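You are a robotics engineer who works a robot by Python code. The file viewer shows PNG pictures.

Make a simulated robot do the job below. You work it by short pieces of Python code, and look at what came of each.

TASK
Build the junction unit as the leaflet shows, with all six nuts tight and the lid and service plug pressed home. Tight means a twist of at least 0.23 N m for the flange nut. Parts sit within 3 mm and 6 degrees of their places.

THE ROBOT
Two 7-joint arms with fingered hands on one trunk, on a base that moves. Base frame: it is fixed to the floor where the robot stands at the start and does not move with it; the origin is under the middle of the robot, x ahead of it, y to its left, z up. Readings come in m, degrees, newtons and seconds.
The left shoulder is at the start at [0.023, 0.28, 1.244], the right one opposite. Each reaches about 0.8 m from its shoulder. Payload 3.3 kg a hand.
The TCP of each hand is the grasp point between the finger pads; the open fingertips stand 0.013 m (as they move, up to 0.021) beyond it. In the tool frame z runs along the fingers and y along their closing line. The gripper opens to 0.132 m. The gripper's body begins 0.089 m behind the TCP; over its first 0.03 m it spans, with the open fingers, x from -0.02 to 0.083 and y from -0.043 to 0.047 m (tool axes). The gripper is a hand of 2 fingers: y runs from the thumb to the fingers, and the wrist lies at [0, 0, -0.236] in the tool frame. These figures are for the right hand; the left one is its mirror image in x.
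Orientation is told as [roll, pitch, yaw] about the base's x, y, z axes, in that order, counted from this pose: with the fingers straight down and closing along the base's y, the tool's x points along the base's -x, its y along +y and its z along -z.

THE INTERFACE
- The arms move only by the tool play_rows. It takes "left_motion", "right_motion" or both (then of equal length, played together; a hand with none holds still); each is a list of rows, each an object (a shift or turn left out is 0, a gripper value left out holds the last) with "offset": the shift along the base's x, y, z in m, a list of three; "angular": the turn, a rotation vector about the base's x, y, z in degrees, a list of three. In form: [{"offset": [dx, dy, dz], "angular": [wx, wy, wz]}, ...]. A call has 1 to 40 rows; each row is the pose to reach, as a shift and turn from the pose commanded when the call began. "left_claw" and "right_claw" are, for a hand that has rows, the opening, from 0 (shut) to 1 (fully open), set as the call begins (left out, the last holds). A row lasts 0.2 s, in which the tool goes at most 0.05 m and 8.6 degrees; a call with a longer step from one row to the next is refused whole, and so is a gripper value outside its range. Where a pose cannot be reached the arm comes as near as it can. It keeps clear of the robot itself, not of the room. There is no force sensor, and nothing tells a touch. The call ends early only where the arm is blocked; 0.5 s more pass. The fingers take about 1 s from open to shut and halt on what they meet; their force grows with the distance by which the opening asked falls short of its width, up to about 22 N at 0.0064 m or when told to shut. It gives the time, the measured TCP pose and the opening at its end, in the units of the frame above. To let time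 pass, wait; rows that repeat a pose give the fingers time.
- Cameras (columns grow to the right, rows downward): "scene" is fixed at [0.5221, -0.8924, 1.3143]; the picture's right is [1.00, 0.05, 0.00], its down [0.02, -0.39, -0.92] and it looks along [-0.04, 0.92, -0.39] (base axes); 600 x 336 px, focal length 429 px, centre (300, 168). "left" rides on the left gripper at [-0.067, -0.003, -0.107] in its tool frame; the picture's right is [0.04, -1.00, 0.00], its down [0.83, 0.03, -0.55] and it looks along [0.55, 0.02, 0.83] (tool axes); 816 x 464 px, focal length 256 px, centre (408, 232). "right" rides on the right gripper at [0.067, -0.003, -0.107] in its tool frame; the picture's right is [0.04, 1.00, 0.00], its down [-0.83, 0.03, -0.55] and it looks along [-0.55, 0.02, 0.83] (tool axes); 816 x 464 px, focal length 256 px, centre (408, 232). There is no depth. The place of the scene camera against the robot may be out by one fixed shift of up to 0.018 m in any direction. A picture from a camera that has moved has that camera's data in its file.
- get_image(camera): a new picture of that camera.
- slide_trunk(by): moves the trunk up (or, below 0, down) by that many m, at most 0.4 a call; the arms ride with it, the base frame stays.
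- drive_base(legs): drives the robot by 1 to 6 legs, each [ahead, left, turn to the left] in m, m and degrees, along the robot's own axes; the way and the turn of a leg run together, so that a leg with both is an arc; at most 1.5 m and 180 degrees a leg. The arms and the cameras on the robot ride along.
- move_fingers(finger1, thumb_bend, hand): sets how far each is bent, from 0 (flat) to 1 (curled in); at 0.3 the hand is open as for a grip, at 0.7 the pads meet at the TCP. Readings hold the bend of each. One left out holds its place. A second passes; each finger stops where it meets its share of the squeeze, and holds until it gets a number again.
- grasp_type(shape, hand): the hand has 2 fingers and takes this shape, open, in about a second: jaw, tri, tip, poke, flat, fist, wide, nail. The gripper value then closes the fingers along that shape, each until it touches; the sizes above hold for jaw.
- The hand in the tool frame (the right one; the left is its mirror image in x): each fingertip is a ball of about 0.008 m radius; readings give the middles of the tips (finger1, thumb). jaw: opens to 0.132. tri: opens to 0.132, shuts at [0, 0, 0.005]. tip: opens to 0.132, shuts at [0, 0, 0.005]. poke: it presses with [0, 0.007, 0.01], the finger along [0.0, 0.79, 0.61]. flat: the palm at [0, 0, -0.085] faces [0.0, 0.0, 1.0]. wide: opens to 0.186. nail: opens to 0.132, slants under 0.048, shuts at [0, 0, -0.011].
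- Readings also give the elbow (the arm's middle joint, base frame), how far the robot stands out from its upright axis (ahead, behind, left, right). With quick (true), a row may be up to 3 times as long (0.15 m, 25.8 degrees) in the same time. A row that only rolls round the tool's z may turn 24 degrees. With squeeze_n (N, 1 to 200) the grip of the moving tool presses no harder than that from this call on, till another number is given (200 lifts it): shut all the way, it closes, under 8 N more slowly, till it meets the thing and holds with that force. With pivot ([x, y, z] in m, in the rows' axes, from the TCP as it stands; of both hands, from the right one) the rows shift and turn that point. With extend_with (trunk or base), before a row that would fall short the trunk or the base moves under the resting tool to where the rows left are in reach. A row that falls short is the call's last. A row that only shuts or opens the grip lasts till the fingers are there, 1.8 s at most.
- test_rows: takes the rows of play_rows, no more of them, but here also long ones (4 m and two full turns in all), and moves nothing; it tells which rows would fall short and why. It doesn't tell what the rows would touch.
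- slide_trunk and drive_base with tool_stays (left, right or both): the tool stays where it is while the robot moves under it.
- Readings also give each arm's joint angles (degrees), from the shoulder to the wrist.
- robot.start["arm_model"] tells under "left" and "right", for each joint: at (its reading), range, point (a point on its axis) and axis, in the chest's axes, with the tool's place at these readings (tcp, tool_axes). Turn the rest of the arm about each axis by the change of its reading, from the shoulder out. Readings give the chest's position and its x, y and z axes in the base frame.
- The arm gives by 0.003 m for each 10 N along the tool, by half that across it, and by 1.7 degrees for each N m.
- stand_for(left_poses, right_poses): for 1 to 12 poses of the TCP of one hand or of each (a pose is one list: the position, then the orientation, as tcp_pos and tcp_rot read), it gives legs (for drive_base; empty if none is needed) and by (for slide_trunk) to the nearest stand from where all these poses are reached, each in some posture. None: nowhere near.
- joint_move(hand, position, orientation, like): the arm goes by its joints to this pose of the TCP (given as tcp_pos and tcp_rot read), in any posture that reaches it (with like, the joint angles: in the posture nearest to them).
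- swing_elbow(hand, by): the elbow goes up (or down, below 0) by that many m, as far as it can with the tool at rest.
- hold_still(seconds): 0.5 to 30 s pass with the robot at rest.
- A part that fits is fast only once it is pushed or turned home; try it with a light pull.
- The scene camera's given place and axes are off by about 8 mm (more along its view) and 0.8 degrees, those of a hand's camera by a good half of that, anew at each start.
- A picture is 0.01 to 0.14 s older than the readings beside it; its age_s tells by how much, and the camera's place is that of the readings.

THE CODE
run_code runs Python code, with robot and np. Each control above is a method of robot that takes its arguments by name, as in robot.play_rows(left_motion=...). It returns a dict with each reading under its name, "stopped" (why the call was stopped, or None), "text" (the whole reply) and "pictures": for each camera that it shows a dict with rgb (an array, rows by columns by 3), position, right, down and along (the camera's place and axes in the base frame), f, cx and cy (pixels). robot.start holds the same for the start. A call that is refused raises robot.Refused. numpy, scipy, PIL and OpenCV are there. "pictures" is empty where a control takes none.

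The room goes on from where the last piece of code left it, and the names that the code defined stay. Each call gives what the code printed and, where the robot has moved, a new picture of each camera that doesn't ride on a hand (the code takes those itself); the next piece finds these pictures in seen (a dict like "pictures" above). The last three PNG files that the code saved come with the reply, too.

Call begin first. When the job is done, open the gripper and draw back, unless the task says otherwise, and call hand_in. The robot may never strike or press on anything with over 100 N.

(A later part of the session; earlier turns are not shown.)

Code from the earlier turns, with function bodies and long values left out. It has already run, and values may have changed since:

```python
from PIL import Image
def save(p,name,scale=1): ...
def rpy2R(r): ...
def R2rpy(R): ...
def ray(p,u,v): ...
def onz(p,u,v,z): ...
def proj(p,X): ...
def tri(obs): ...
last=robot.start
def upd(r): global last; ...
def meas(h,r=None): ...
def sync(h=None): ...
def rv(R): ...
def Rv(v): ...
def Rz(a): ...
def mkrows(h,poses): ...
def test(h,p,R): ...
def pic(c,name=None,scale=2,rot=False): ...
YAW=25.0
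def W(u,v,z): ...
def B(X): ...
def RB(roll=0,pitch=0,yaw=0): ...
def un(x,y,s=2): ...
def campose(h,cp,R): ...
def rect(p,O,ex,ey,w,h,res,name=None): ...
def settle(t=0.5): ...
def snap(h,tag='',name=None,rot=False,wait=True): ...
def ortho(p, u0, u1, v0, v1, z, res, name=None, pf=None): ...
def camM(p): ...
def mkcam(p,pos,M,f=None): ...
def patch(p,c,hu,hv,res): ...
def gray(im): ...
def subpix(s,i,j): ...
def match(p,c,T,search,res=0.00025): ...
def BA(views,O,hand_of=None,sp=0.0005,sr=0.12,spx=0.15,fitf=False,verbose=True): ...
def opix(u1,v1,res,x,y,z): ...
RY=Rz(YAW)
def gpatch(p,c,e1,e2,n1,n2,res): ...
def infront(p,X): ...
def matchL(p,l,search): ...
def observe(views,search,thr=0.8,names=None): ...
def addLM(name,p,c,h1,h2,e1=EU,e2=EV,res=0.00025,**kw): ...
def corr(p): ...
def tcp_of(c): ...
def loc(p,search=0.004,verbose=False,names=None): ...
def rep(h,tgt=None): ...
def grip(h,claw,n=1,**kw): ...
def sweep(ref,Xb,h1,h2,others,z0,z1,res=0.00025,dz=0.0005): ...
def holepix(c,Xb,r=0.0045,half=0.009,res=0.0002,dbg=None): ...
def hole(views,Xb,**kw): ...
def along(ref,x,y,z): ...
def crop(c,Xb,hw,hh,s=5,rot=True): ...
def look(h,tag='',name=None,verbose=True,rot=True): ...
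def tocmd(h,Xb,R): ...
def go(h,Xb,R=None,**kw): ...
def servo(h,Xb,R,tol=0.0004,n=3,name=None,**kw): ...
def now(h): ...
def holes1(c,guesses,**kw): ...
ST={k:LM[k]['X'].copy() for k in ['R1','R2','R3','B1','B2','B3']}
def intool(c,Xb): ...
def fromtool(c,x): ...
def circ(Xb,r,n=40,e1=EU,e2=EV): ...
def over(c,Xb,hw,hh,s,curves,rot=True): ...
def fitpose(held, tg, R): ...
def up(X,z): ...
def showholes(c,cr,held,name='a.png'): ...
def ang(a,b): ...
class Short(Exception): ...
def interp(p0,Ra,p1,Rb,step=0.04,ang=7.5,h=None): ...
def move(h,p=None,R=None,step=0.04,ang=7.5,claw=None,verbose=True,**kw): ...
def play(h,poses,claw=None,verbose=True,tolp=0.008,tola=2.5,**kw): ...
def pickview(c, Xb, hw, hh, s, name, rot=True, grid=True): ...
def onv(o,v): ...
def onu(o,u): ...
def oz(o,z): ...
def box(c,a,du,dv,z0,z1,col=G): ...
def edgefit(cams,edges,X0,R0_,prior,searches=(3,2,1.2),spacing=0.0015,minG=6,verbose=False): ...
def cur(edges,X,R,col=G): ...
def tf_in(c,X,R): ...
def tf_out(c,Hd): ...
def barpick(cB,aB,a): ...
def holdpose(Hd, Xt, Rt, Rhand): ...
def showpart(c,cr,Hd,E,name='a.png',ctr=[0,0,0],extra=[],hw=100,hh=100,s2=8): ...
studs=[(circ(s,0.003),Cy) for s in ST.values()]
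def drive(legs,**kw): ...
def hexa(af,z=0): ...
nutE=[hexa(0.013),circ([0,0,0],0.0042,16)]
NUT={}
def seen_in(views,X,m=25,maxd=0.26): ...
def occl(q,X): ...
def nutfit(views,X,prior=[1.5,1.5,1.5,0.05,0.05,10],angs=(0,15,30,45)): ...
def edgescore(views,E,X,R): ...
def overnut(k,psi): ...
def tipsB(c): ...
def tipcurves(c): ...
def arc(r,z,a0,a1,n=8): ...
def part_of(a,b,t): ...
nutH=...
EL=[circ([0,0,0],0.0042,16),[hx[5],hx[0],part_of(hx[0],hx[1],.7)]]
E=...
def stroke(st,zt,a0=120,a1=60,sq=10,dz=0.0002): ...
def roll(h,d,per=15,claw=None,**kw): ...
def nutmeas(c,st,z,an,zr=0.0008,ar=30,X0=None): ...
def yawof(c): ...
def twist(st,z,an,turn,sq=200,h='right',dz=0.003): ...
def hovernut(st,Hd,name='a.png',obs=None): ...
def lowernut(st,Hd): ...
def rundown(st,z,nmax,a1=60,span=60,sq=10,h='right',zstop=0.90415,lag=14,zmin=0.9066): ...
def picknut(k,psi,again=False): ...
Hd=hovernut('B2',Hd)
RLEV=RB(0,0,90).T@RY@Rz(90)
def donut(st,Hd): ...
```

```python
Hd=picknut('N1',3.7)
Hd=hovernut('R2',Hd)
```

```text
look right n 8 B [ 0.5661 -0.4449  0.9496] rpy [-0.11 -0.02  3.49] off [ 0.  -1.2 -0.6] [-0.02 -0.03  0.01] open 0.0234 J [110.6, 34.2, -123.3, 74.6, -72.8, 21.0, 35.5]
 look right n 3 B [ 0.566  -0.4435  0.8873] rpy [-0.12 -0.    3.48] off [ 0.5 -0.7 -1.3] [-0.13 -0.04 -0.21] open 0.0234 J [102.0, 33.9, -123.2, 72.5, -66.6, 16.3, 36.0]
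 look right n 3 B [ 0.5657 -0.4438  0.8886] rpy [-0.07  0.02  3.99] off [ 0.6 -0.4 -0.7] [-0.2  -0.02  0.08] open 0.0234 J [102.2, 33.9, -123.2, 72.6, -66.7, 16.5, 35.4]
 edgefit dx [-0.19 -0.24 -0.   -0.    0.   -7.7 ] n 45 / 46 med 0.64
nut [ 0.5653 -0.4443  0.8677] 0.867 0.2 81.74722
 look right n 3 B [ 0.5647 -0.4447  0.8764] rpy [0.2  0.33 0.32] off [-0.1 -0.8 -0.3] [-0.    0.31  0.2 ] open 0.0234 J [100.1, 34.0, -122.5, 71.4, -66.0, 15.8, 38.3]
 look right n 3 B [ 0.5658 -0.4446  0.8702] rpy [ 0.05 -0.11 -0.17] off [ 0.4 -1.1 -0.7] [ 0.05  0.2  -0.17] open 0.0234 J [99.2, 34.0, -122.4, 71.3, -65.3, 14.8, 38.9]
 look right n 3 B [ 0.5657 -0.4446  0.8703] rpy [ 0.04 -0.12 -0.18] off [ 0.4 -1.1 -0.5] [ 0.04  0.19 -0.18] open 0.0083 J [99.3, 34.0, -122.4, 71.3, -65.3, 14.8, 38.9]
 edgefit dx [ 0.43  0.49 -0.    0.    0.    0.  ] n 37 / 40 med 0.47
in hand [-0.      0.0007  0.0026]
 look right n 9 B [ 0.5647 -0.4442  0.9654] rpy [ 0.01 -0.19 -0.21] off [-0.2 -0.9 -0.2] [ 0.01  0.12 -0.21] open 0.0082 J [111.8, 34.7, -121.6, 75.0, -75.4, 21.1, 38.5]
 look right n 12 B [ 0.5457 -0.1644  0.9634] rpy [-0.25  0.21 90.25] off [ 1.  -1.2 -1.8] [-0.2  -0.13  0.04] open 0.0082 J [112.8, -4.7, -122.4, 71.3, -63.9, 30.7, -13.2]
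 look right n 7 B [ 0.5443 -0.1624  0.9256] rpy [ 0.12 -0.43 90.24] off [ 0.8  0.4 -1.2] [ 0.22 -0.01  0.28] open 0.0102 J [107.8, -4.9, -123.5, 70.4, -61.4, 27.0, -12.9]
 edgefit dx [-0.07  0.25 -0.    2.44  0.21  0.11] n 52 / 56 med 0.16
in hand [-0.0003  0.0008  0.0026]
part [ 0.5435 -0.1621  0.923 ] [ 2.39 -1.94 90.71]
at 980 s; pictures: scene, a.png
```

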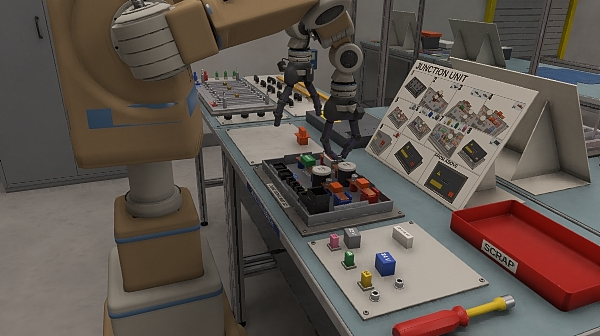

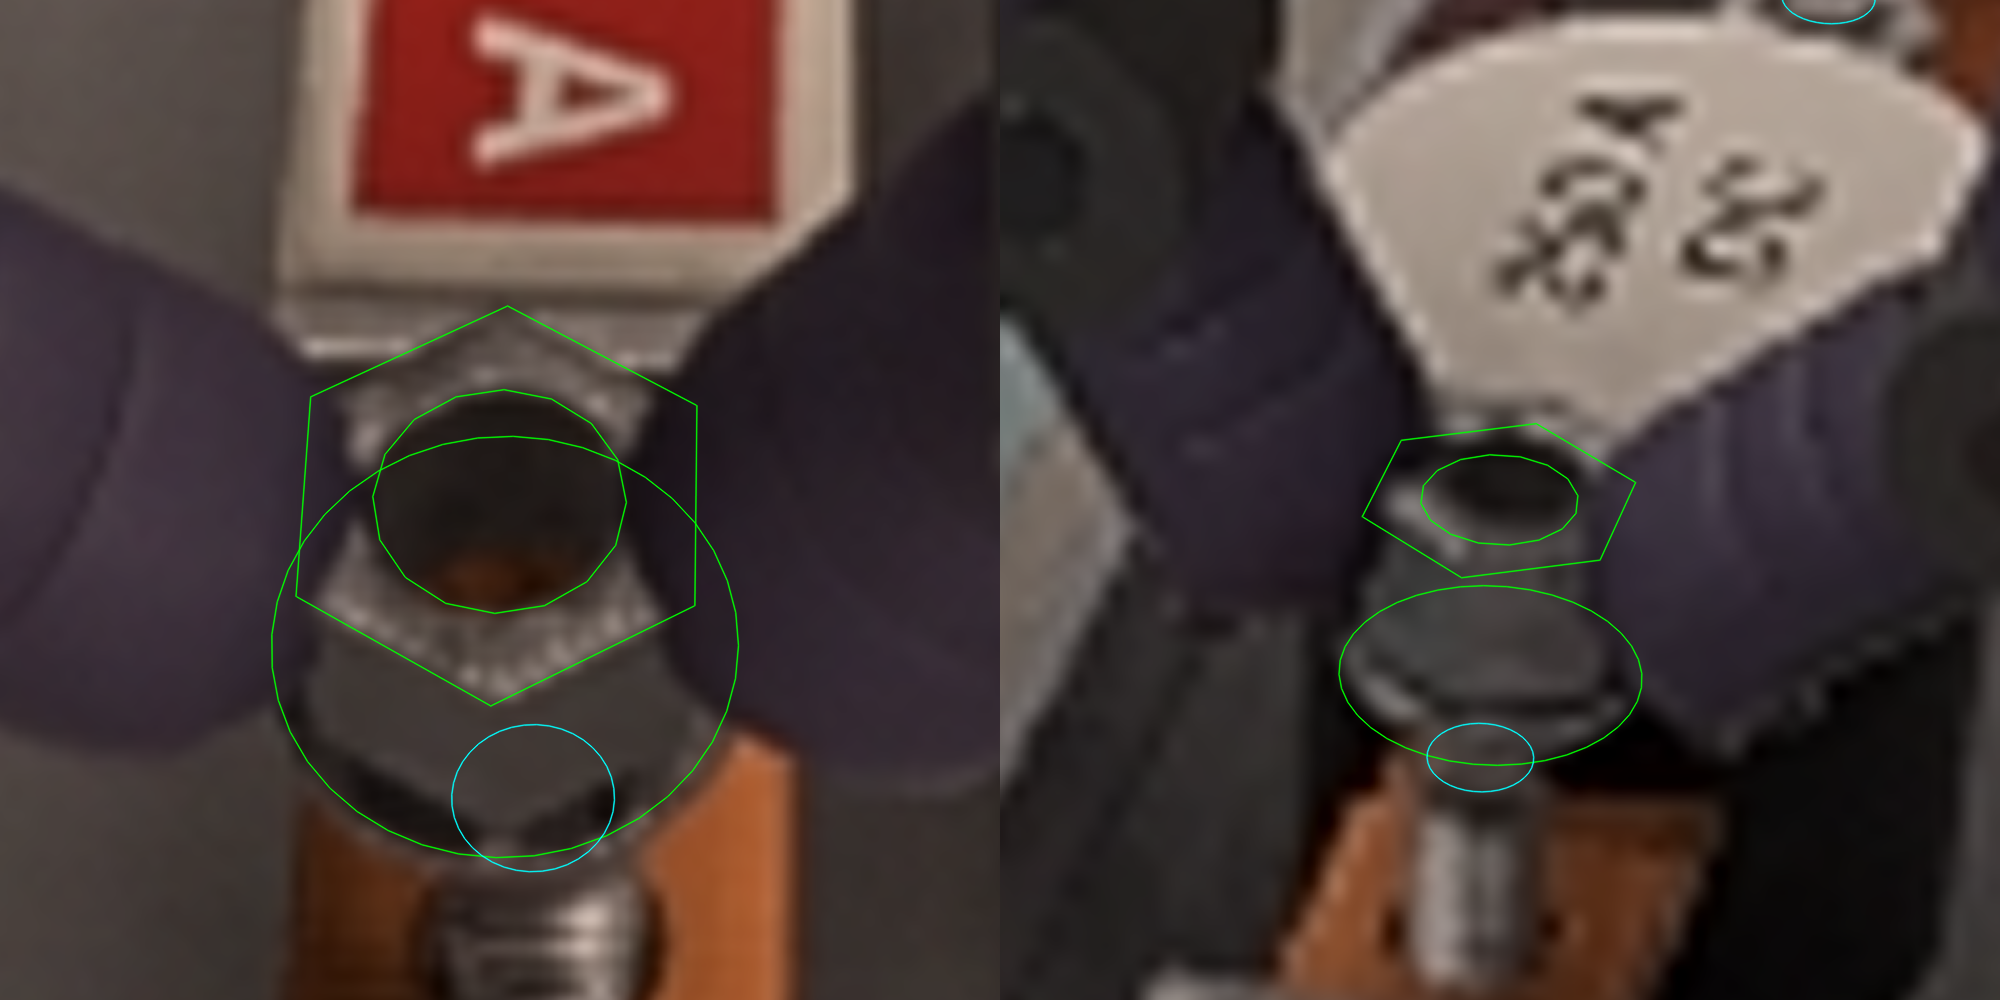

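```python
def refit2(Hd):
    c=look('right',verbose=False); cl=look('left',verbose=False)
    Xp,Rp=tf_out(c,(Hd[0],RLEV))
    Xp,Rp=edgefit([c,cl],lambda k:nutH if k==0 else [EL[0]],Xp,Rp,[0.5,1,1,0.2,0.1,0.5],spacing=0.0008,searches=(1.5,1.2,1),verbose=True); Hd=tf_in(c,Xp,Rp); print(Hd[0])
    showpart(c,cl,Hd,E,'a.png',extra=studs,hw=35,hh=35,s2=20)
    return Hd
Hd=refit2(Hd)
assert abs(Hd[0][2]-0.002)<0.0012
donut('R2',Hd)
```

```text
edgefit dx [ 0.04 -0.46  0.87  2.57 -0.    0.1 ] n 84 / 88 med 0.15
[0.0002 0.0008 0.0017]
part [ 0.5435 -0.1625  0.924 ] [ 2.45 -2.28 90.32]
 look right n 7 B [ 0.5448 -0.1646  0.9197] rpy [-0.1   0.24 89.75] off [ 0.4 -0.3 -0.9] [-0.02 -0.12  0.04] open 0.0097 J [107.1, -5.2, -123.9, 70.0, -61.5, 26.3, -12.5]
 look right n 7 B [ 0.5454 -0.1638  0.9193] rpy [-0.09  0.23 89.76] off [ 0.6 -0.2 -1.1] [-0.25 -0.21 -0.2 ] open 0.0097 J [107.0, -5.5, -124.1, 69.6, -61.4, 26.5, -12.6]
  nut [ 0.5438 -0.1637  0.9148] slip mm [ 0.3 -0.  -0.9] off [-0.   0.1 -0.3]
  nut [ 0.5446 -0.1646  0.911 ] slip mm [ 0.6  0.  -0.5] off [ 0.1 -0.5 -0.3]
  nut [ 0.5445 -0.1642  0.9086] slip mm [ 0.3  0.  -0.2] off [ 0.2 -0.7  0.2]
 look right n 8 B [ 0.5444 -0.1637  0.9088] rpy [ 0.01  0.04 60.04] off [-0.7 -0.6 -0.9] [ 0.11 -0.19 -0.01] open 0.02 J [102.3, -4.2, -117.6, 66.8, -67.7, 21.1, 12.4]
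started 0.9086 63.5
[(0.9083, 64.5), (0.9081, 64.0), (0.9078, 64.5), (0.9075, 66.0), (0.9074, 63.5), (0.9071, 66.0), (0.9069, 66.0), (0.9068, 64.5), (0.9064, 67.0), (0.9063, 65.5), (0.9062, 65.0), (0.9058, 65.0), (0.9056, 65.0), (0.9053, 66.5), (0.905, 69.0), (0.9049, 67.0), (0.9046, 66.5), (0.9044, 66.0), (0.9045, 67.0), (0.904, 66.0)]
at 1110 s; pictures: scene, a.png, b.png
```

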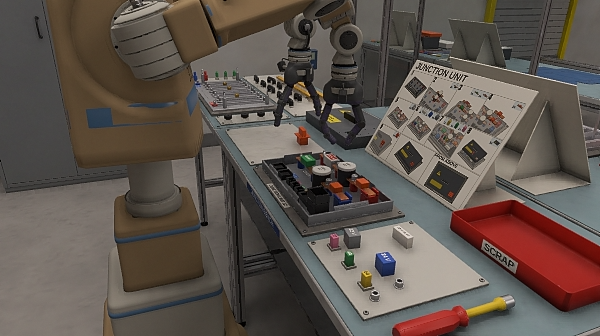

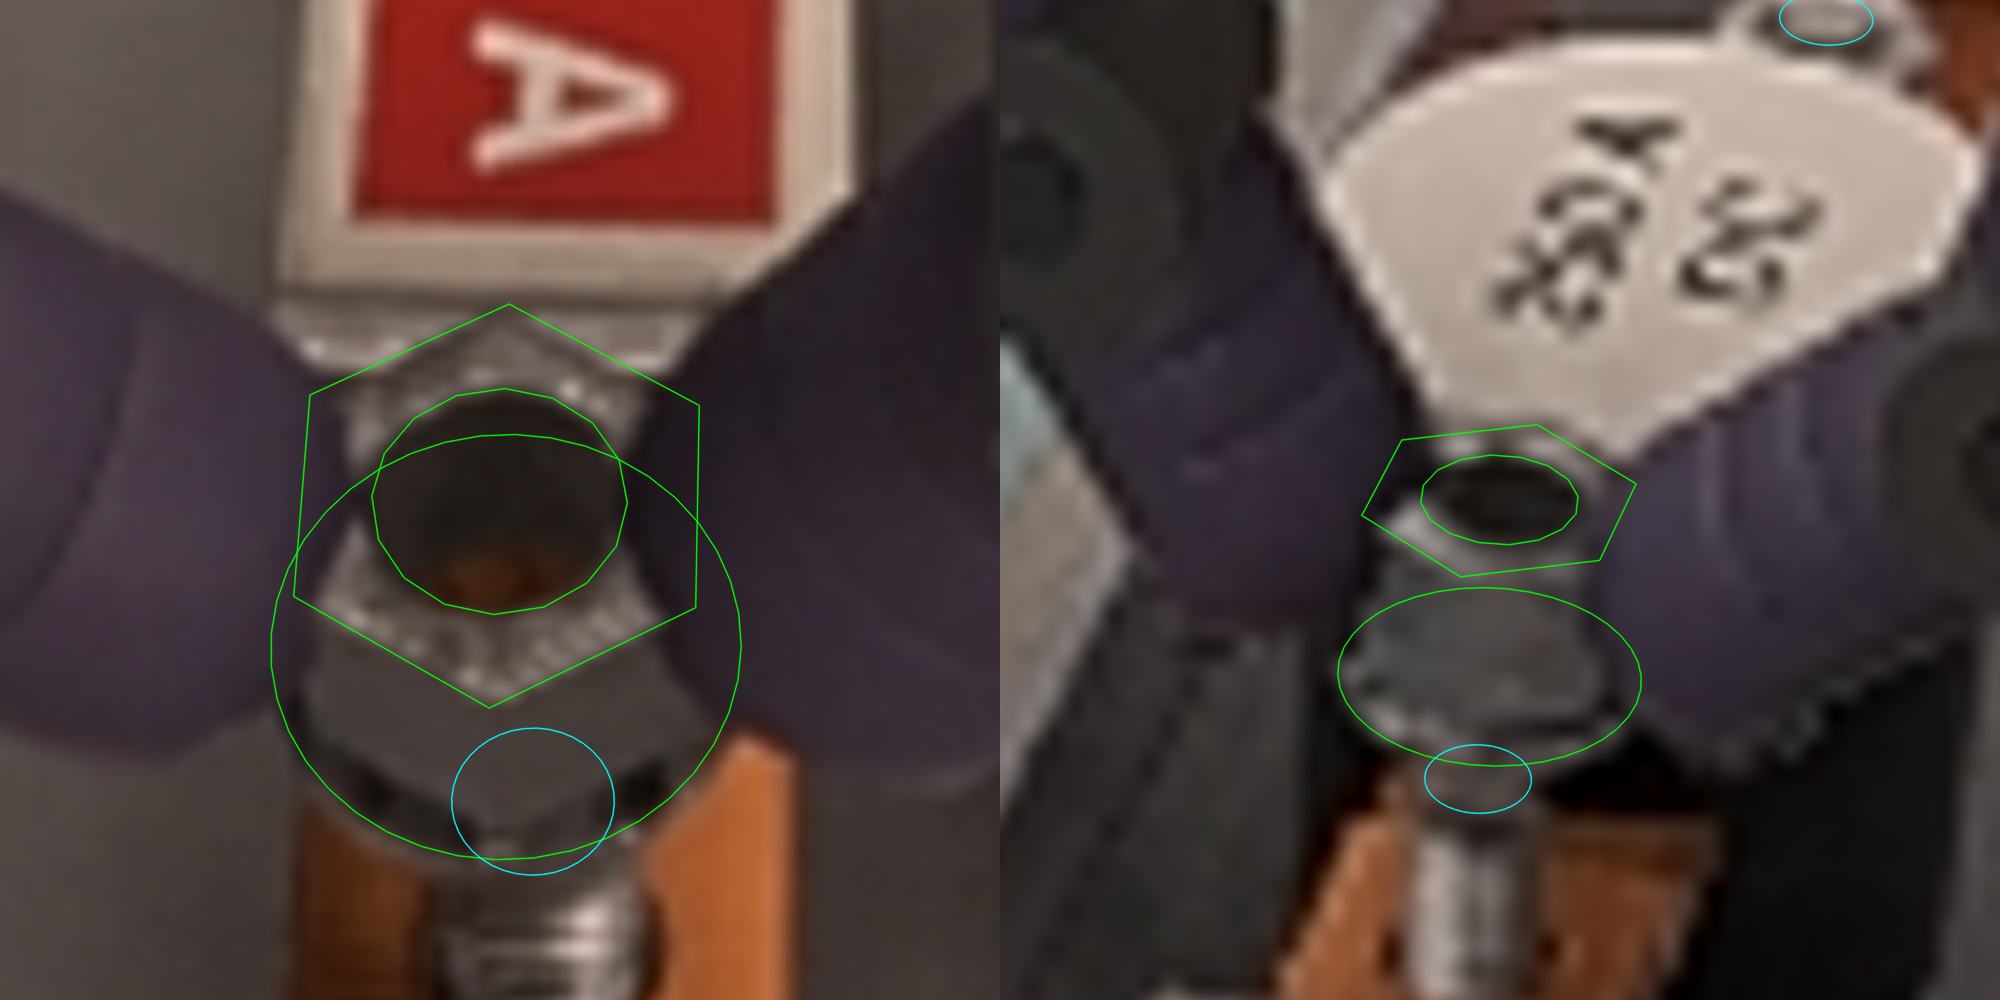

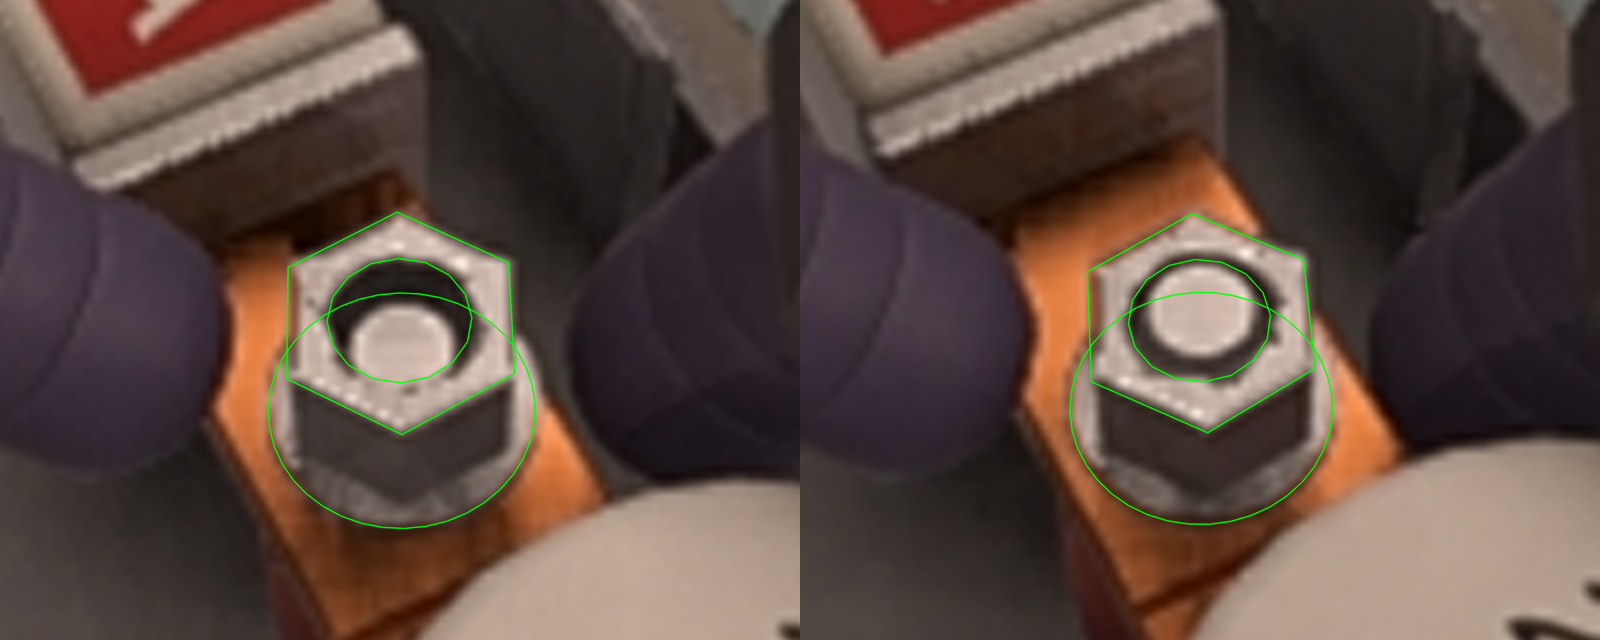

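```python
def base_to(v,u=0.1):
    x=B([*last['robot x, y, heading'][:2],0]); d=Rz(YAW-last['robot x, y, heading'][2])@np.array([u-x[0],v-x[1],0])
    drive([[float(d[0]),float(d[1]),0]]); look('right',verbose=False); look('left',verbose=False)
go('right',[0.48,-0.40,0.97],RB(0,0,100),step=0.03)
base_to(-0.16)
Hd=picknut('N5',112.3)
go('right',[0.50,-0.40,0.97],RB(0,0,90),step=0.03)
base_to(0.005)
Hd=hovernut('R1',Hd); Hd=refit2(Hd)
```

```text
drive None base [ 0.1046 -0.1614] 25.1
 look right n 6 B [ 0.4539 -0.5722  0.9496] rpy [ -0.04   0.04 112.22] off [-1.4  1.4 -0.8] [-0.15  0.03 -0.13] open 0.0228 J [125.3, 56.3, -133.3, 109.2, -71.0, 12.5, -64.2]
 look right n 6 B [ 0.455  -0.5729  0.8879] rpy [ -0.08   0.07 112.21] off [-0.9  1.6 -0.8] [-0.19 -0.06 -0.22] open 0.0228 J [109.7, 57.5, -126.9, 105.2, -67.1, 3.9, -66.8]
 edgefit dx [-0.31  0.12 -0.   -0.    0.    2.88] n 46 / 46 med 0.53
nut [ 0.4541 -0.573   0.8677] 0.8682 53.3 77.36671
 look right n 4 B [ 0.4546 -0.5737  0.8761] rpy [  0.09  -0.1  113.2 ] off [-0.4  0.8 -0.7] [-0.13  0.06 -0.33] open 0.0228 J [108.3, 57.7, -126.1, 104.6, -67.0, 3.4, -68.4]
 look right n 4 B [ 0.4534 -0.5732  0.8701] rpy [  0.07  -0.07 113.18] off [-1.1  0.6 -1.2] [-0.09  0.14 -0.45] open 0.0228 J [107.2, 57.6, -126.2, 104.5, -66.2, 2.8, -68.4]
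 look right n 4 B [ 0.4545 -0.5727  0.8704] rpy [ -0.29   0.19 113.66] off [-0.8  0.9 -1.2] [-0.15 -0.19 -0.08] open 0.0228 J [107.3, 57.7, -126.1, 104.8, -66.1, 2.3, -68.7]
 look right n 5 B [ 0.4544 -0.5727  0.8703] rpy [ -0.24   0.18 113.67] off [-0.8  0.9 -1.3] [-0.16 -0.15 -0.08] open 0.0104 J [107.3, 57.7, -126.1, 104.8, -66.1, 2.3, -68.6]
 edgefit dx [ 0.65  0.64 -0.   -0.   -0.   -0.  ] n 39 / 40 med 0.33
in hand [-0.0002 -0.0005  0.0027]
 look right n 7 B [ 0.4545 -0.5735  0.9661] rpy [ -0.23   0.2  113.7 ] off [-0.4  0.4 -0.2] [-0.19 -0.15 -0.05] open 0.0104 J [122.4, 58.6, -124.2, 108.7, -78.3, 12.3, -67.1]
drive None base [0.0941 0.0035] 24.9
 look right n 5 B [ 0.5439 -0.0727  0.9646] rpy [-0.14 -0.14 90.14] off [-0.8  1.6 -0.9] [ 0.18 -0.19  0.14] open 0.0103 J [109.0, -5.1, -115.3, 65.4, -72.4, 27.0, -19.3]
 look right n 4 B [ 0.5443 -0.0738  0.9249] rpy [ 0.21  0.2  89.86] off [-1.1  1.8 -1.1] [-0.02  0.02  0.01] open 0.0103 J [104.0, -5.8, -117.3, 63.7, -69.7, 23.9, -19.1]
 edgefit dx [-0.33 -0.18 -0.   -1.36 -2.37  0.07] n 52 / 56 med 0.33
in hand [-0.0001 -0.0001  0.0027]
part [ 0.5444 -0.0737  0.9222] [-2.58 -0.44 89.54]
 edgefit dx [-0.05 -0.23  0.5  -0.02 -0.01  0.05] n 84 / 88 med 0.26
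[ 0.0002 -0.0001  0.0022]
part [ 0.5444 -0.074   0.9228] [-0.03  0.33 89.91]
at 1141 s; pictures: scene, a.png
```

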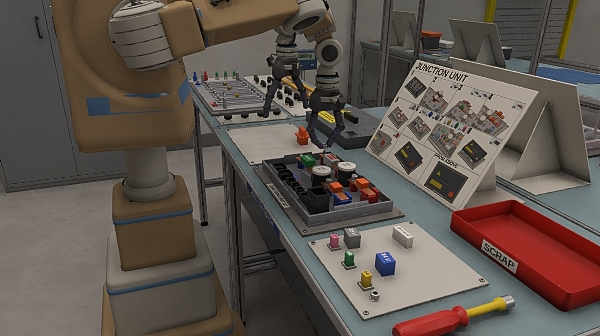

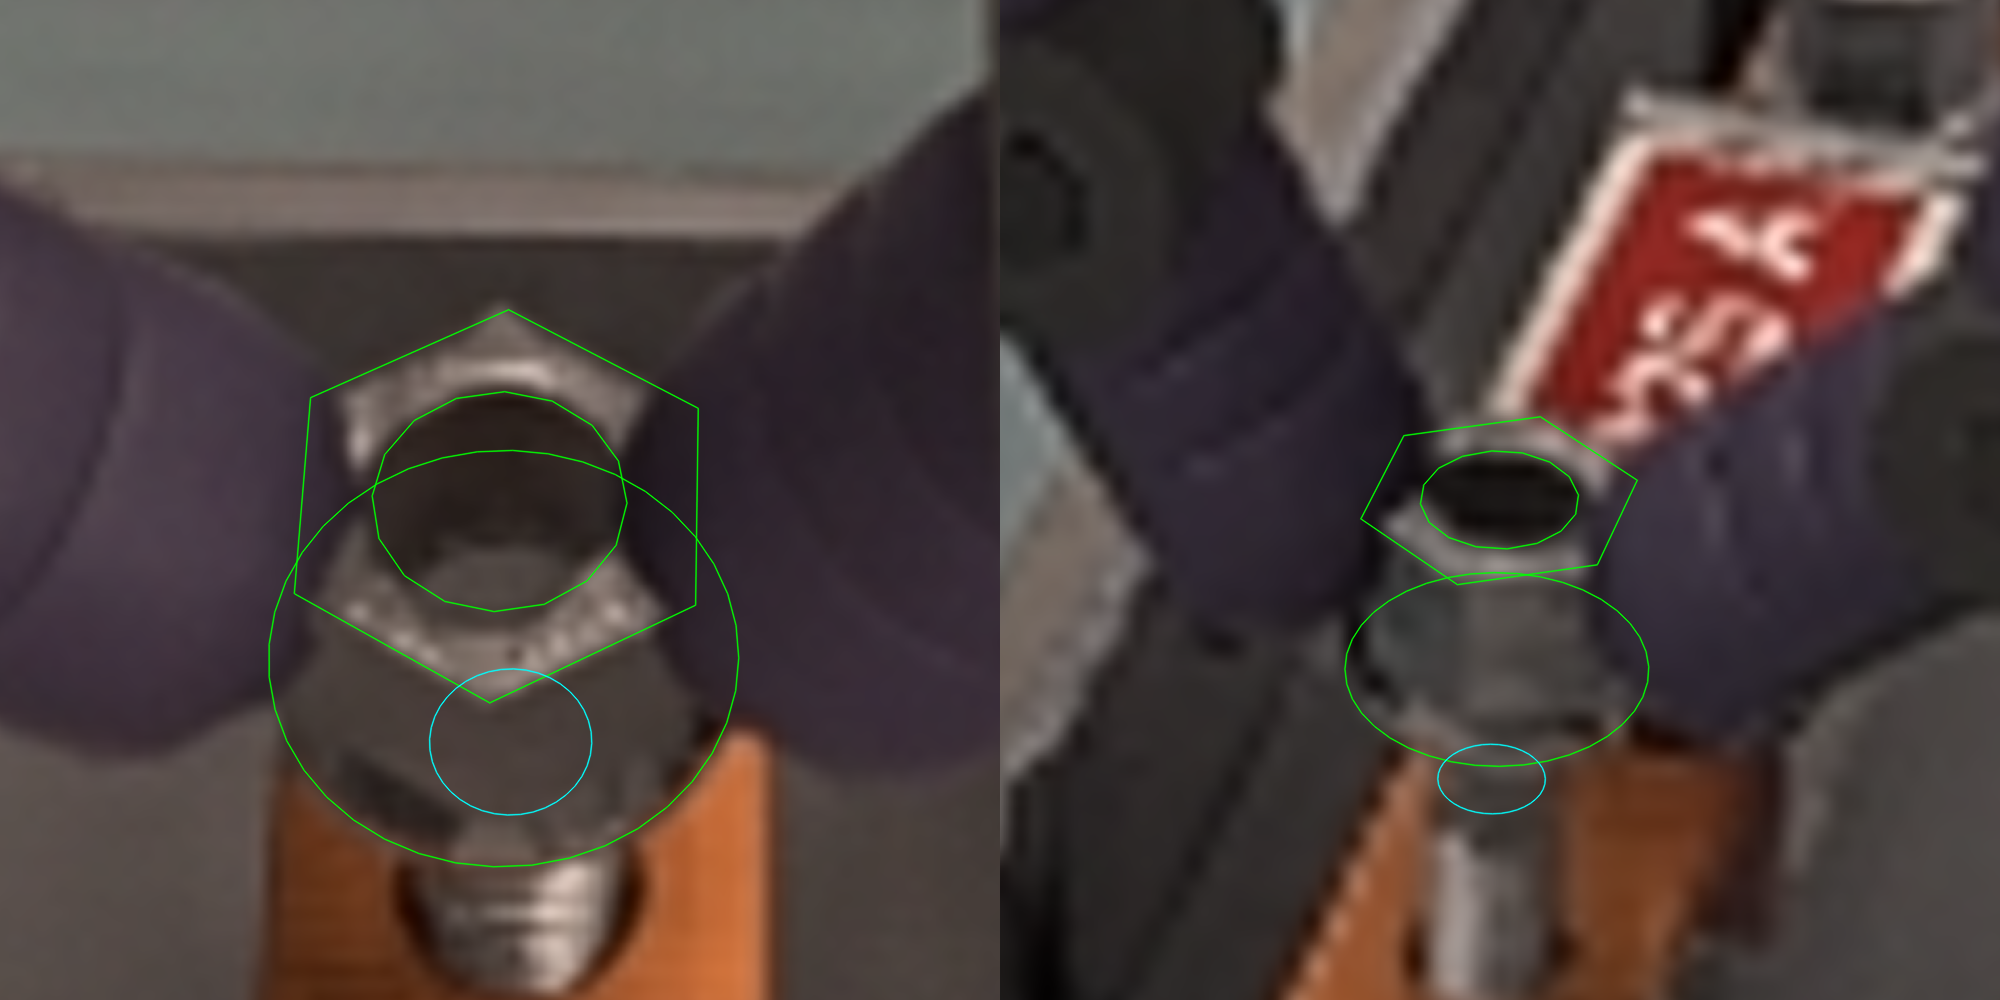

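```python
donut('R1',Hd)
```

```text
look right n 5 B [ 0.545  -0.0739  0.9204] rpy [ 0.18  0.2  89.86] off [-0.4  1.6 -0.6] [-0.23  0.2  -0.14] open 0.0103 J [103.4, -6.0, -117.6, 63.2, -69.3, 23.6, -19.3]
 look right n 5 B [ 0.5441 -0.0735  0.9206] rpy [-0.4  -0.07 89.86] off [-0.7  1.9  0.1] [-0.16 -0.21 -0.28] open 0.0103 J [103.5, -5.1, -116.8, 65.1, -69.0, 22.2, -18.3]
 look right n 5 B [ 0.545  -0.0737  0.9199] rpy [ 0.12 -0.28 90.35] off [-0.  2.  0.] [ 0.12 -0.08  0.07] open 0.0103 J [103.3, -5.4, -117.3, 63.8, -68.9, 23.3, -19.6]
 look right n 4 B [ 0.5442 -0.0743  0.9194] rpy [-0.1   0.4  89.87] off [-0.3  1.5 -0.5] [-0.29 -0.18 -0.06] open 0.0105 J [103.3, -5.8, -117.3, 64.0, -69.3, 22.8, -18.8]
  nut [ 0.5444 -0.074   0.9134] slip mm [ 0.3 -0.  -0.3] off [-0.4  1.5 -1.1]
  nut [ 0.545  -0.0743  0.9105] slip mm [ 0.1  0.  -0.2] off [ 0.1  1.2 -1.6]
  nut [ 0.5444 -0.0739  0.9082] slip mm [0.3 0.  0.1] off [-0.   1.3 -1.6]
 look right n 5 B [ 0.5443 -0.0734  0.9107] rpy [ 0.12  0.14 60.04] off [-0.1  1.7 -1.1] [ 0.01 -0.01  0.18] open 0.0196 J [101.1, -5.6, -114.9, 61.9, -71.5, 20.7, 8.7]
started 0.9084 62.0
[(0.9083, 63.0), (0.9081, 64.0), (0.9078, 63.0), (0.9077, 64.0), (0.9075, 64.0), (0.9072, 63.5), (0.907, 64.5), (0.9068, 65.5), (0.9065, 66.0), (0.9064, 64.0), (0.9062, 64.5), (0.906, 64.5), (0.9058, 62.5), (0.9055, 66.0), (0.9054, 67.0), (0.9052, 65.0), (0.9049, 64.5), (0.9047, 66.0), (0.9044, 64.0), (0.9042, 65.5), (0.9036, 66.5)]
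at 1277 s; pictures: scene, b.png
```

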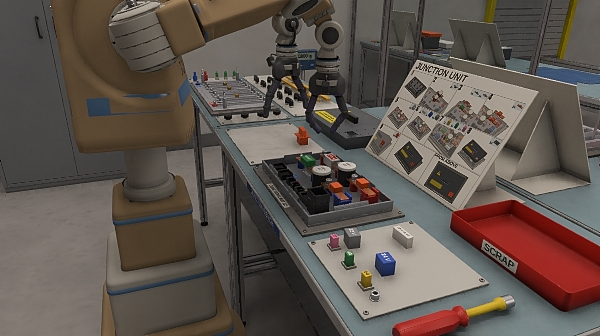

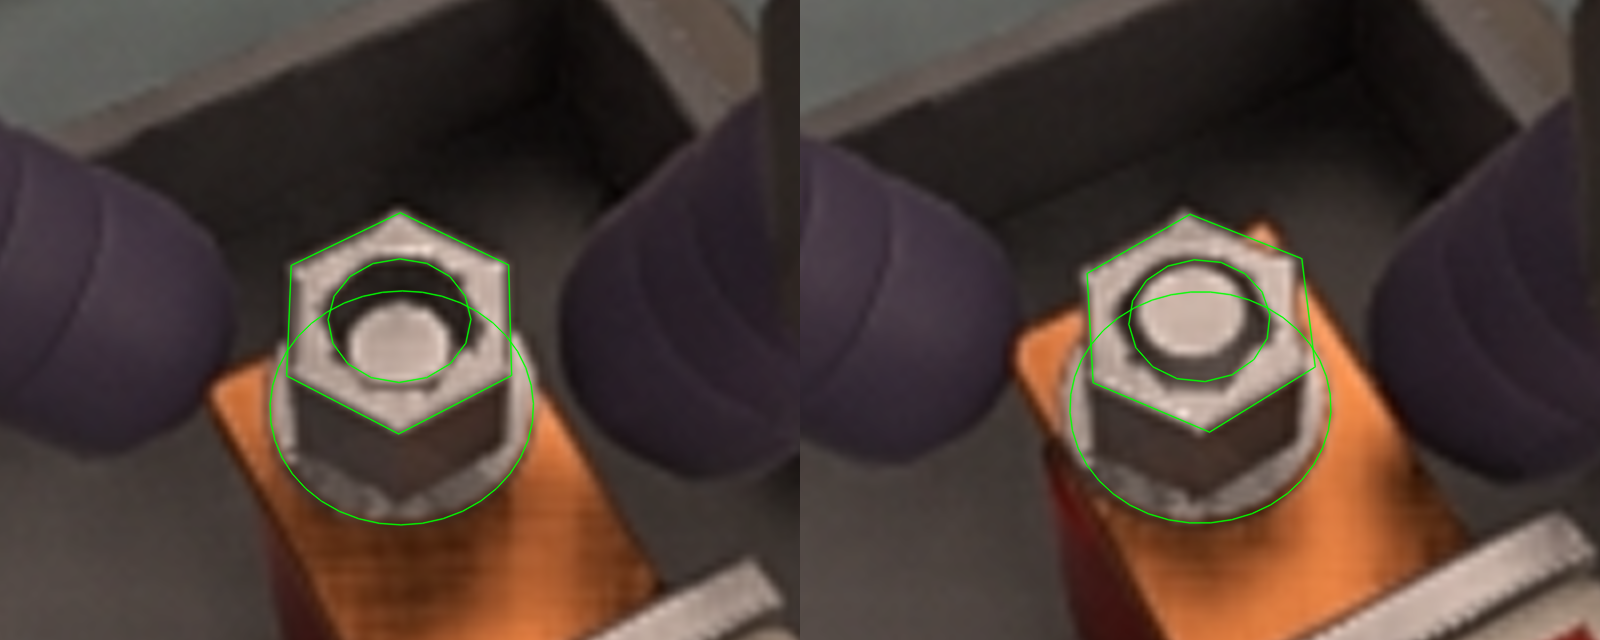

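```python
go('right',[0.48,-0.34,0.97],RB(0,0,70),step=0.03)
base_to(-0.21,0.08)
Hd=picknut('N6',63.6)
go('right',[0.48,-0.45,0.97],RB(0,0,90),step=0.03)
base_to(0.0)
Hd=hovernut('B1',Hd); Hd=refit2(Hd)
```

```text
drive None base [ 0.0772 -0.2069] 24.6
 look right n 10 B [ 0.4012 -0.5858  0.951 ] rpy [ 0.14 -0.13 63.45] off [ 0.6 -0.5  1.1] [ 0.12  0.18 -0.17] open 0.0224 J [123.2, 58.7, -125.4, 121.8, -75.3, 9.8, -4.3]
 look right n 5 B [ 0.3994 -0.5862  0.8865] rpy [-0.2   0.37 63.96] off [-0.7 -1.  -0.4] [-0.3   0.16  0.19] open 0.0223 J [113.3, 57.5, -128.7, 119.4, -67.5, 0.4, -5.9]
 look right n 5 B [ 0.4013 -0.5856  0.8883] rpy [-0.12 -0.21 63.44] off [-0.2 -0.8 -0.1] [-0.16 -0.04  0.04] open 0.0223 J [113.5, 57.8, -128.4, 119.1, -67.5, 0.9, -6.0]
 edgefit dx [ 0.73 -0.04 -0.   -0.    0.    3.34] n 43 / 46 med 0.55
nut [ 0.4015 -0.5858  0.8677] 0.8671 8.1 78.11145
 look right n 5 B [ 0.4015 -0.5853  0.876 ] rpy [ 0.28 -0.25 67.79] off [-0.1 -0.4 -0.2] [ 0.18  0.13 -0.27] open 0.0223 J [108.2, 58.1, -125.2, 117.1, -67.5, -1.0, -11.9]
 look right n 5 B [ 0.4009 -0.5853  0.8709] rpy [-0.13  0.26 68.29] off [-0.7  0.   0.2] [-0.12  0.11 -0.09] open 0.0223 J [107.3, 57.6, -125.4, 117.2, -67.1, -2.3, -11.9]
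 look right n 5 B [ 0.4013 -0.5865  0.8705] rpy [-0.13  0.28 68.3 ] off [-0.9 -0.8  0.2] [-0.42  0.09  0.11] open 0.0223 J [107.2, 57.7, -125.4, 117.0, -67.0, -2.3, -12.2]
 look right n 5 B [ 0.402  -0.5861  0.8707] rpy [-0.06 -0.26 68.3 ] off [-0.2 -0.3  0.4] [ 0.1  -0.05  0.12] open 0.01 J [107.2, 58.2, -125.3, 116.8, -66.7, -2.1, -12.7]
 edgefit dx [-1.25  0.32 -0.   -0.   -0.   -0.  ] n 26 / 40 med 0.45
in hand [0.0001 0.0019 0.003 ]
 look right n 7 B [ 0.4012 -0.5849  0.9631] rpy [-0.05 -0.24 68.26] off [-0.5  0.6 -1.5] [ 0.09 -0.03  0.08] open 0.0099 J [124.0, 59.1, -123.6, 122.2, -77.2, 11.1, -8.8]
drive None base [ 0.1019 -0.0026] 24.7
 look right n 2 B [ 0.477  -0.0728  0.9645] rpy [-0.26 -0.12 90.17] off [-1.2  0.2 -0.2] [ 0.14 -0.39  0.15] open 0.011 J [111.7, 1.5, -108.1, 92.3, -71.5, 19.4, 0.3]
 look right n 2 B [ 0.4792 -0.0731  0.9254] rpy [ 0.16  0.02 89.75] off [-0.4  1.1  0.2] [ 0.12 -0.24 -0.1 ] open 0.011 J [107.9, 0.2, -112.4, 90.8, -67.5, 16.3, 0.5]
 edgefit dx [-0.32  0.06  0.   -1.97 -0.11 -0.01] n 31 / 56 med 0.26
in hand [-0.      0.0022  0.003 ]
part [ 0.477  -0.0731  0.9224] [-1.68  1.84 89.52]
 edgefit dx [ 0.76 -0.7   0.66 -0.01 -0.    0.09] n 64 / 88 med 0.4
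[0.0007 0.0014 0.0023]
part [ 0.4777 -0.0738  0.9231] [ 0.1   0.15 89.83]
at 1309 s; pictures: scene, a.png
```

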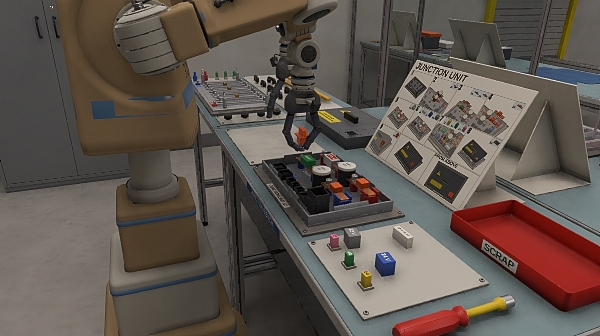

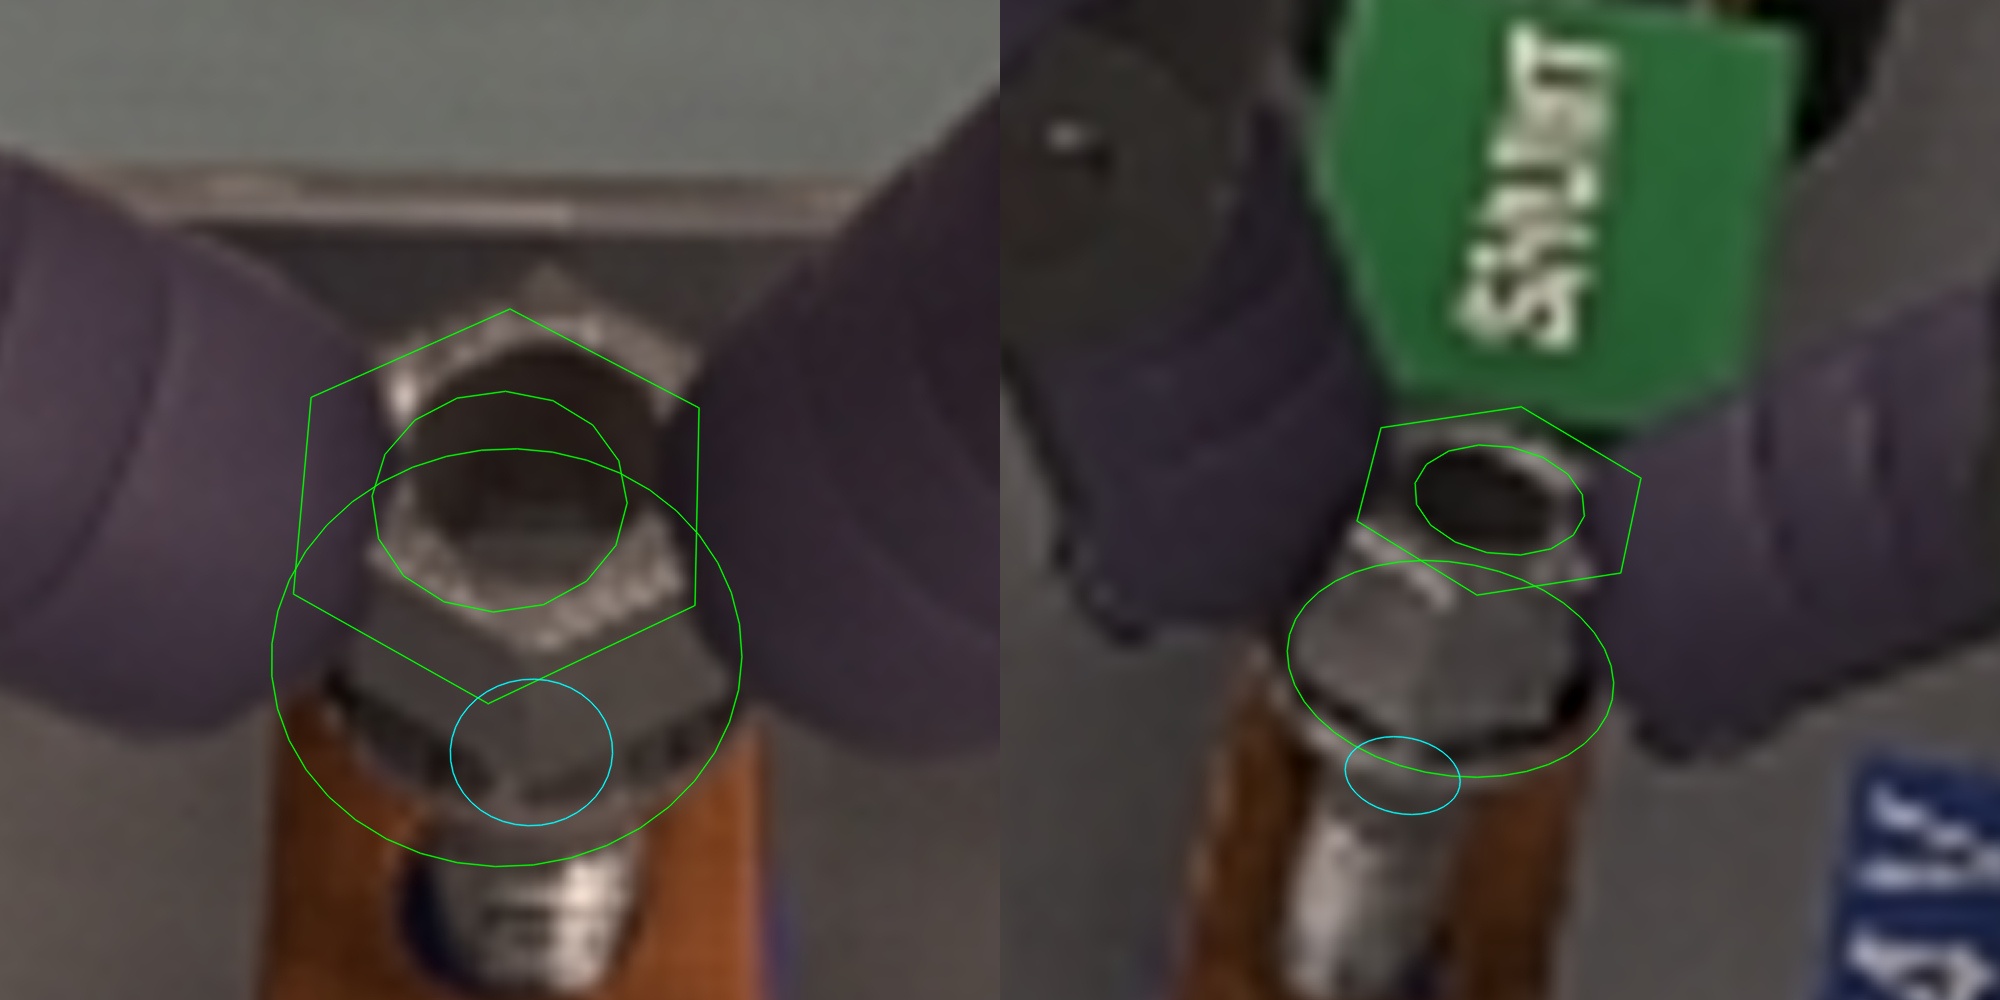

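```python
Hd=refit2((np.array([-0.001,0.0002,0.0021]),RLEV))
```

```text
edgefit dx [ 0.11 -0.3   0.52  2.35  0.    0.03] n 84 / 88 med 0.23
[-0.0007  0.0001  0.0016]
part [ 0.4791 -0.0724  0.9238] [ 1.96 -1.69 89.76]
at 1310 s; pictures: scene, a.png
```

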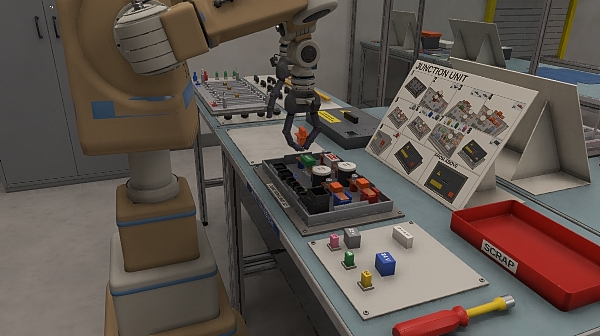

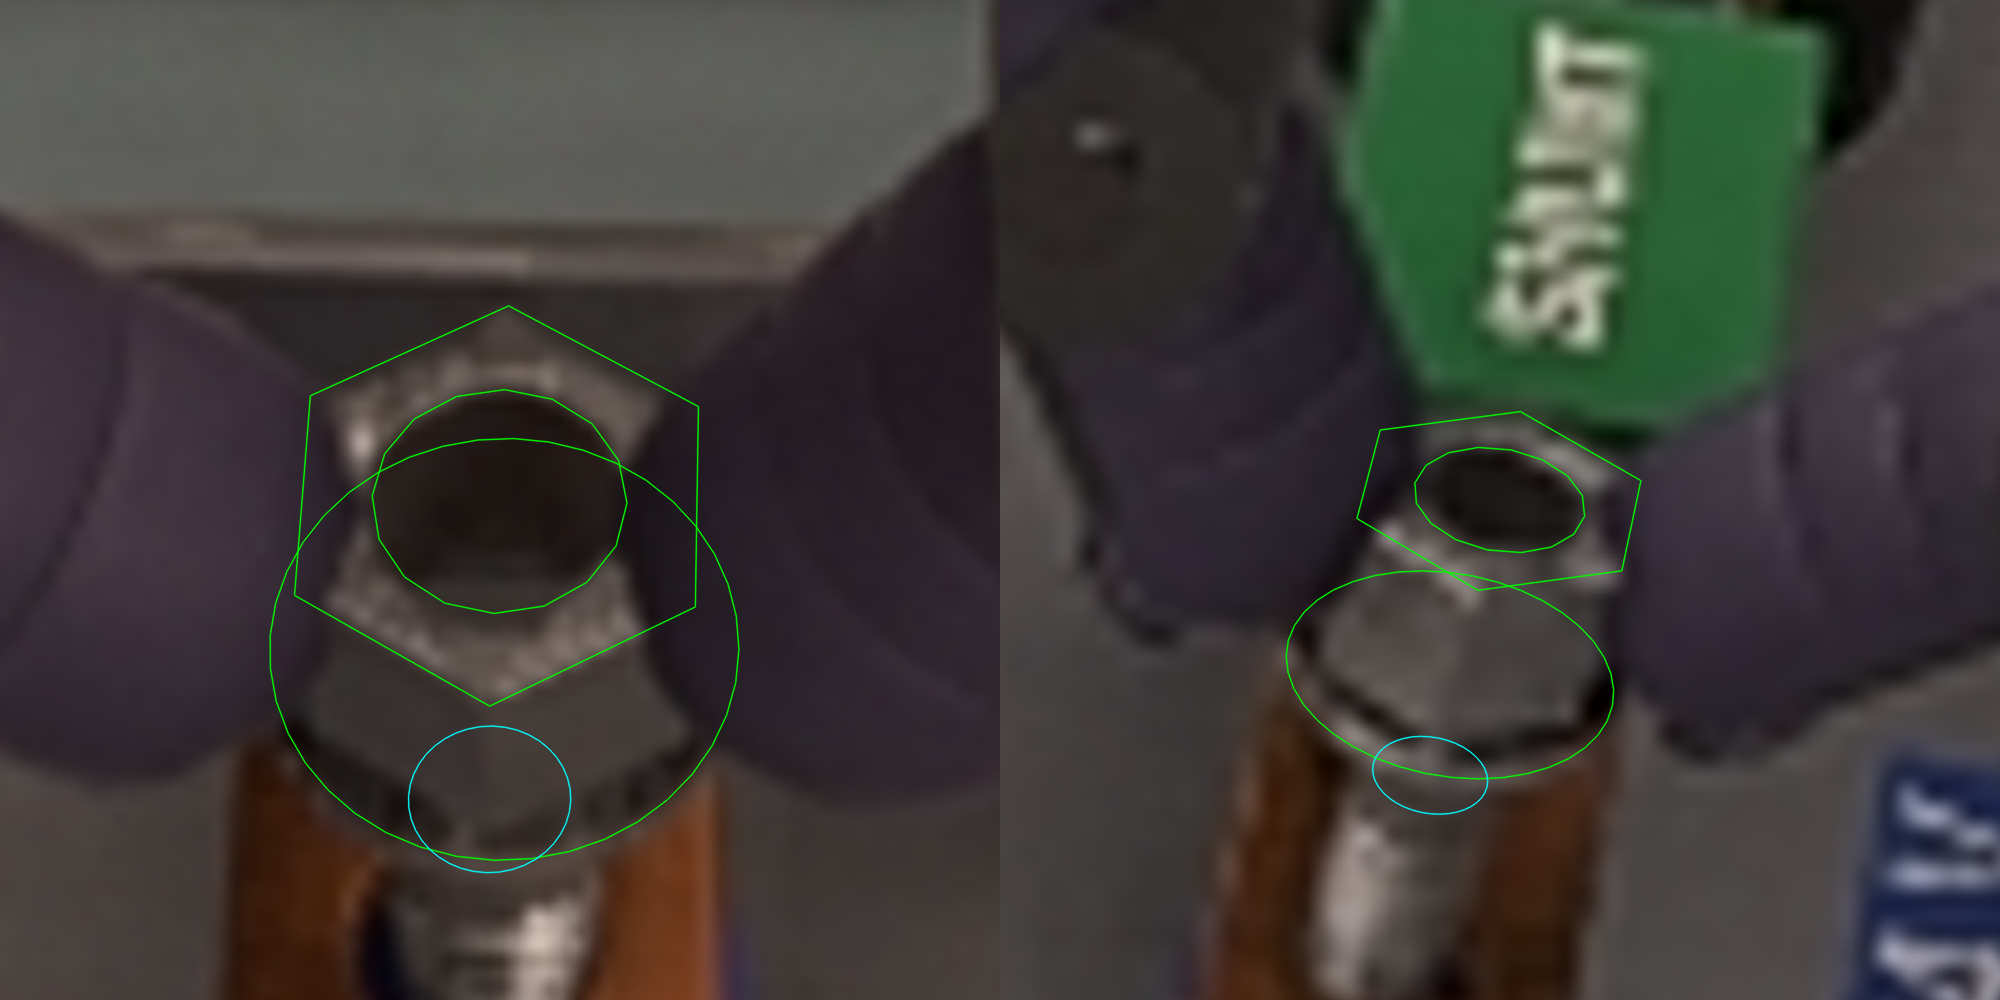

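```python
donut('B1',Hd)
```

```text
look right n 2 B [ 0.4786 -0.0754  0.9192] rpy [ 0.11  0.02 89.73] off [-0.3  0.4  0.1] [ 0.1  -0.12 -0.38] open 0.011 J [107.1, 0.5, -112.8, 91.1, -67.1, 15.4, 0.5]
 look right n 2 B [ 0.4781 -0.0752  0.9192] rpy [ 0.2  -0.05 90.23] off [-0.8 -0.1 -0.2] [ 0.15  0.08 -0.15] open 0.011 J [107.1, 0.5, -112.8, 91.2, -67.1, 15.5, 0.1]
 look right n 2 B [ 0.4786 -0.0746  0.9198] rpy [-0.11  0.23 90.25] off [-0.7 -0.   0.3] [-0.08 -0.03  0.1 ] open 0.011 J [107.3, 0.2, -112.8, 91.3, -67.2, 15.2, 0.4]
  nut [ 0.4789 -0.0745  0.9139] slip mm [-0.1 -0.  -0.8] off [-0.2 -0.6  0.2]
  nut [ 0.479  -0.0743  0.9107] slip mm [-0.2 -0.  -0.8] off [ 0.4 -0.9 -0.1]
  nut [ 0.4782 -0.074   0.9085] slip mm [ 0.6  0.  -0.4] off [ 0.2 -0.9  0.3]
 look right n 4 B [ 0.479  -0.0738  0.9101] rpy [-0.04  0.23 60.28] off [ 0.6 -0.1  0.6] [-0.1  -0.07  0.14] open 0.0197 J [102.7, 0.9, -108.6, 88.9, -71.9, 11.8, 27.6]
started 0.9085 61.0
[(0.9082, 63.5), (0.9079, 63.5), (0.9078, 62.5), (0.9077, 65.0), (0.9075, 64.5), (0.9071, 64.5), (0.9069, 66.0), (0.9068, 66.5), (0.9066, 64.0), (0.9062, 64.0), (0.9061, 66.0), (0.906, 65.0), (0.9057, 64.0), (0.9055, 64.5), (0.9052, 64.0), (0.9052, 65.5), (0.9049, 64.0), (0.9042, 68.5), (0.904, 66.5)]
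at 1435 s; pictures: scene, b.png
```

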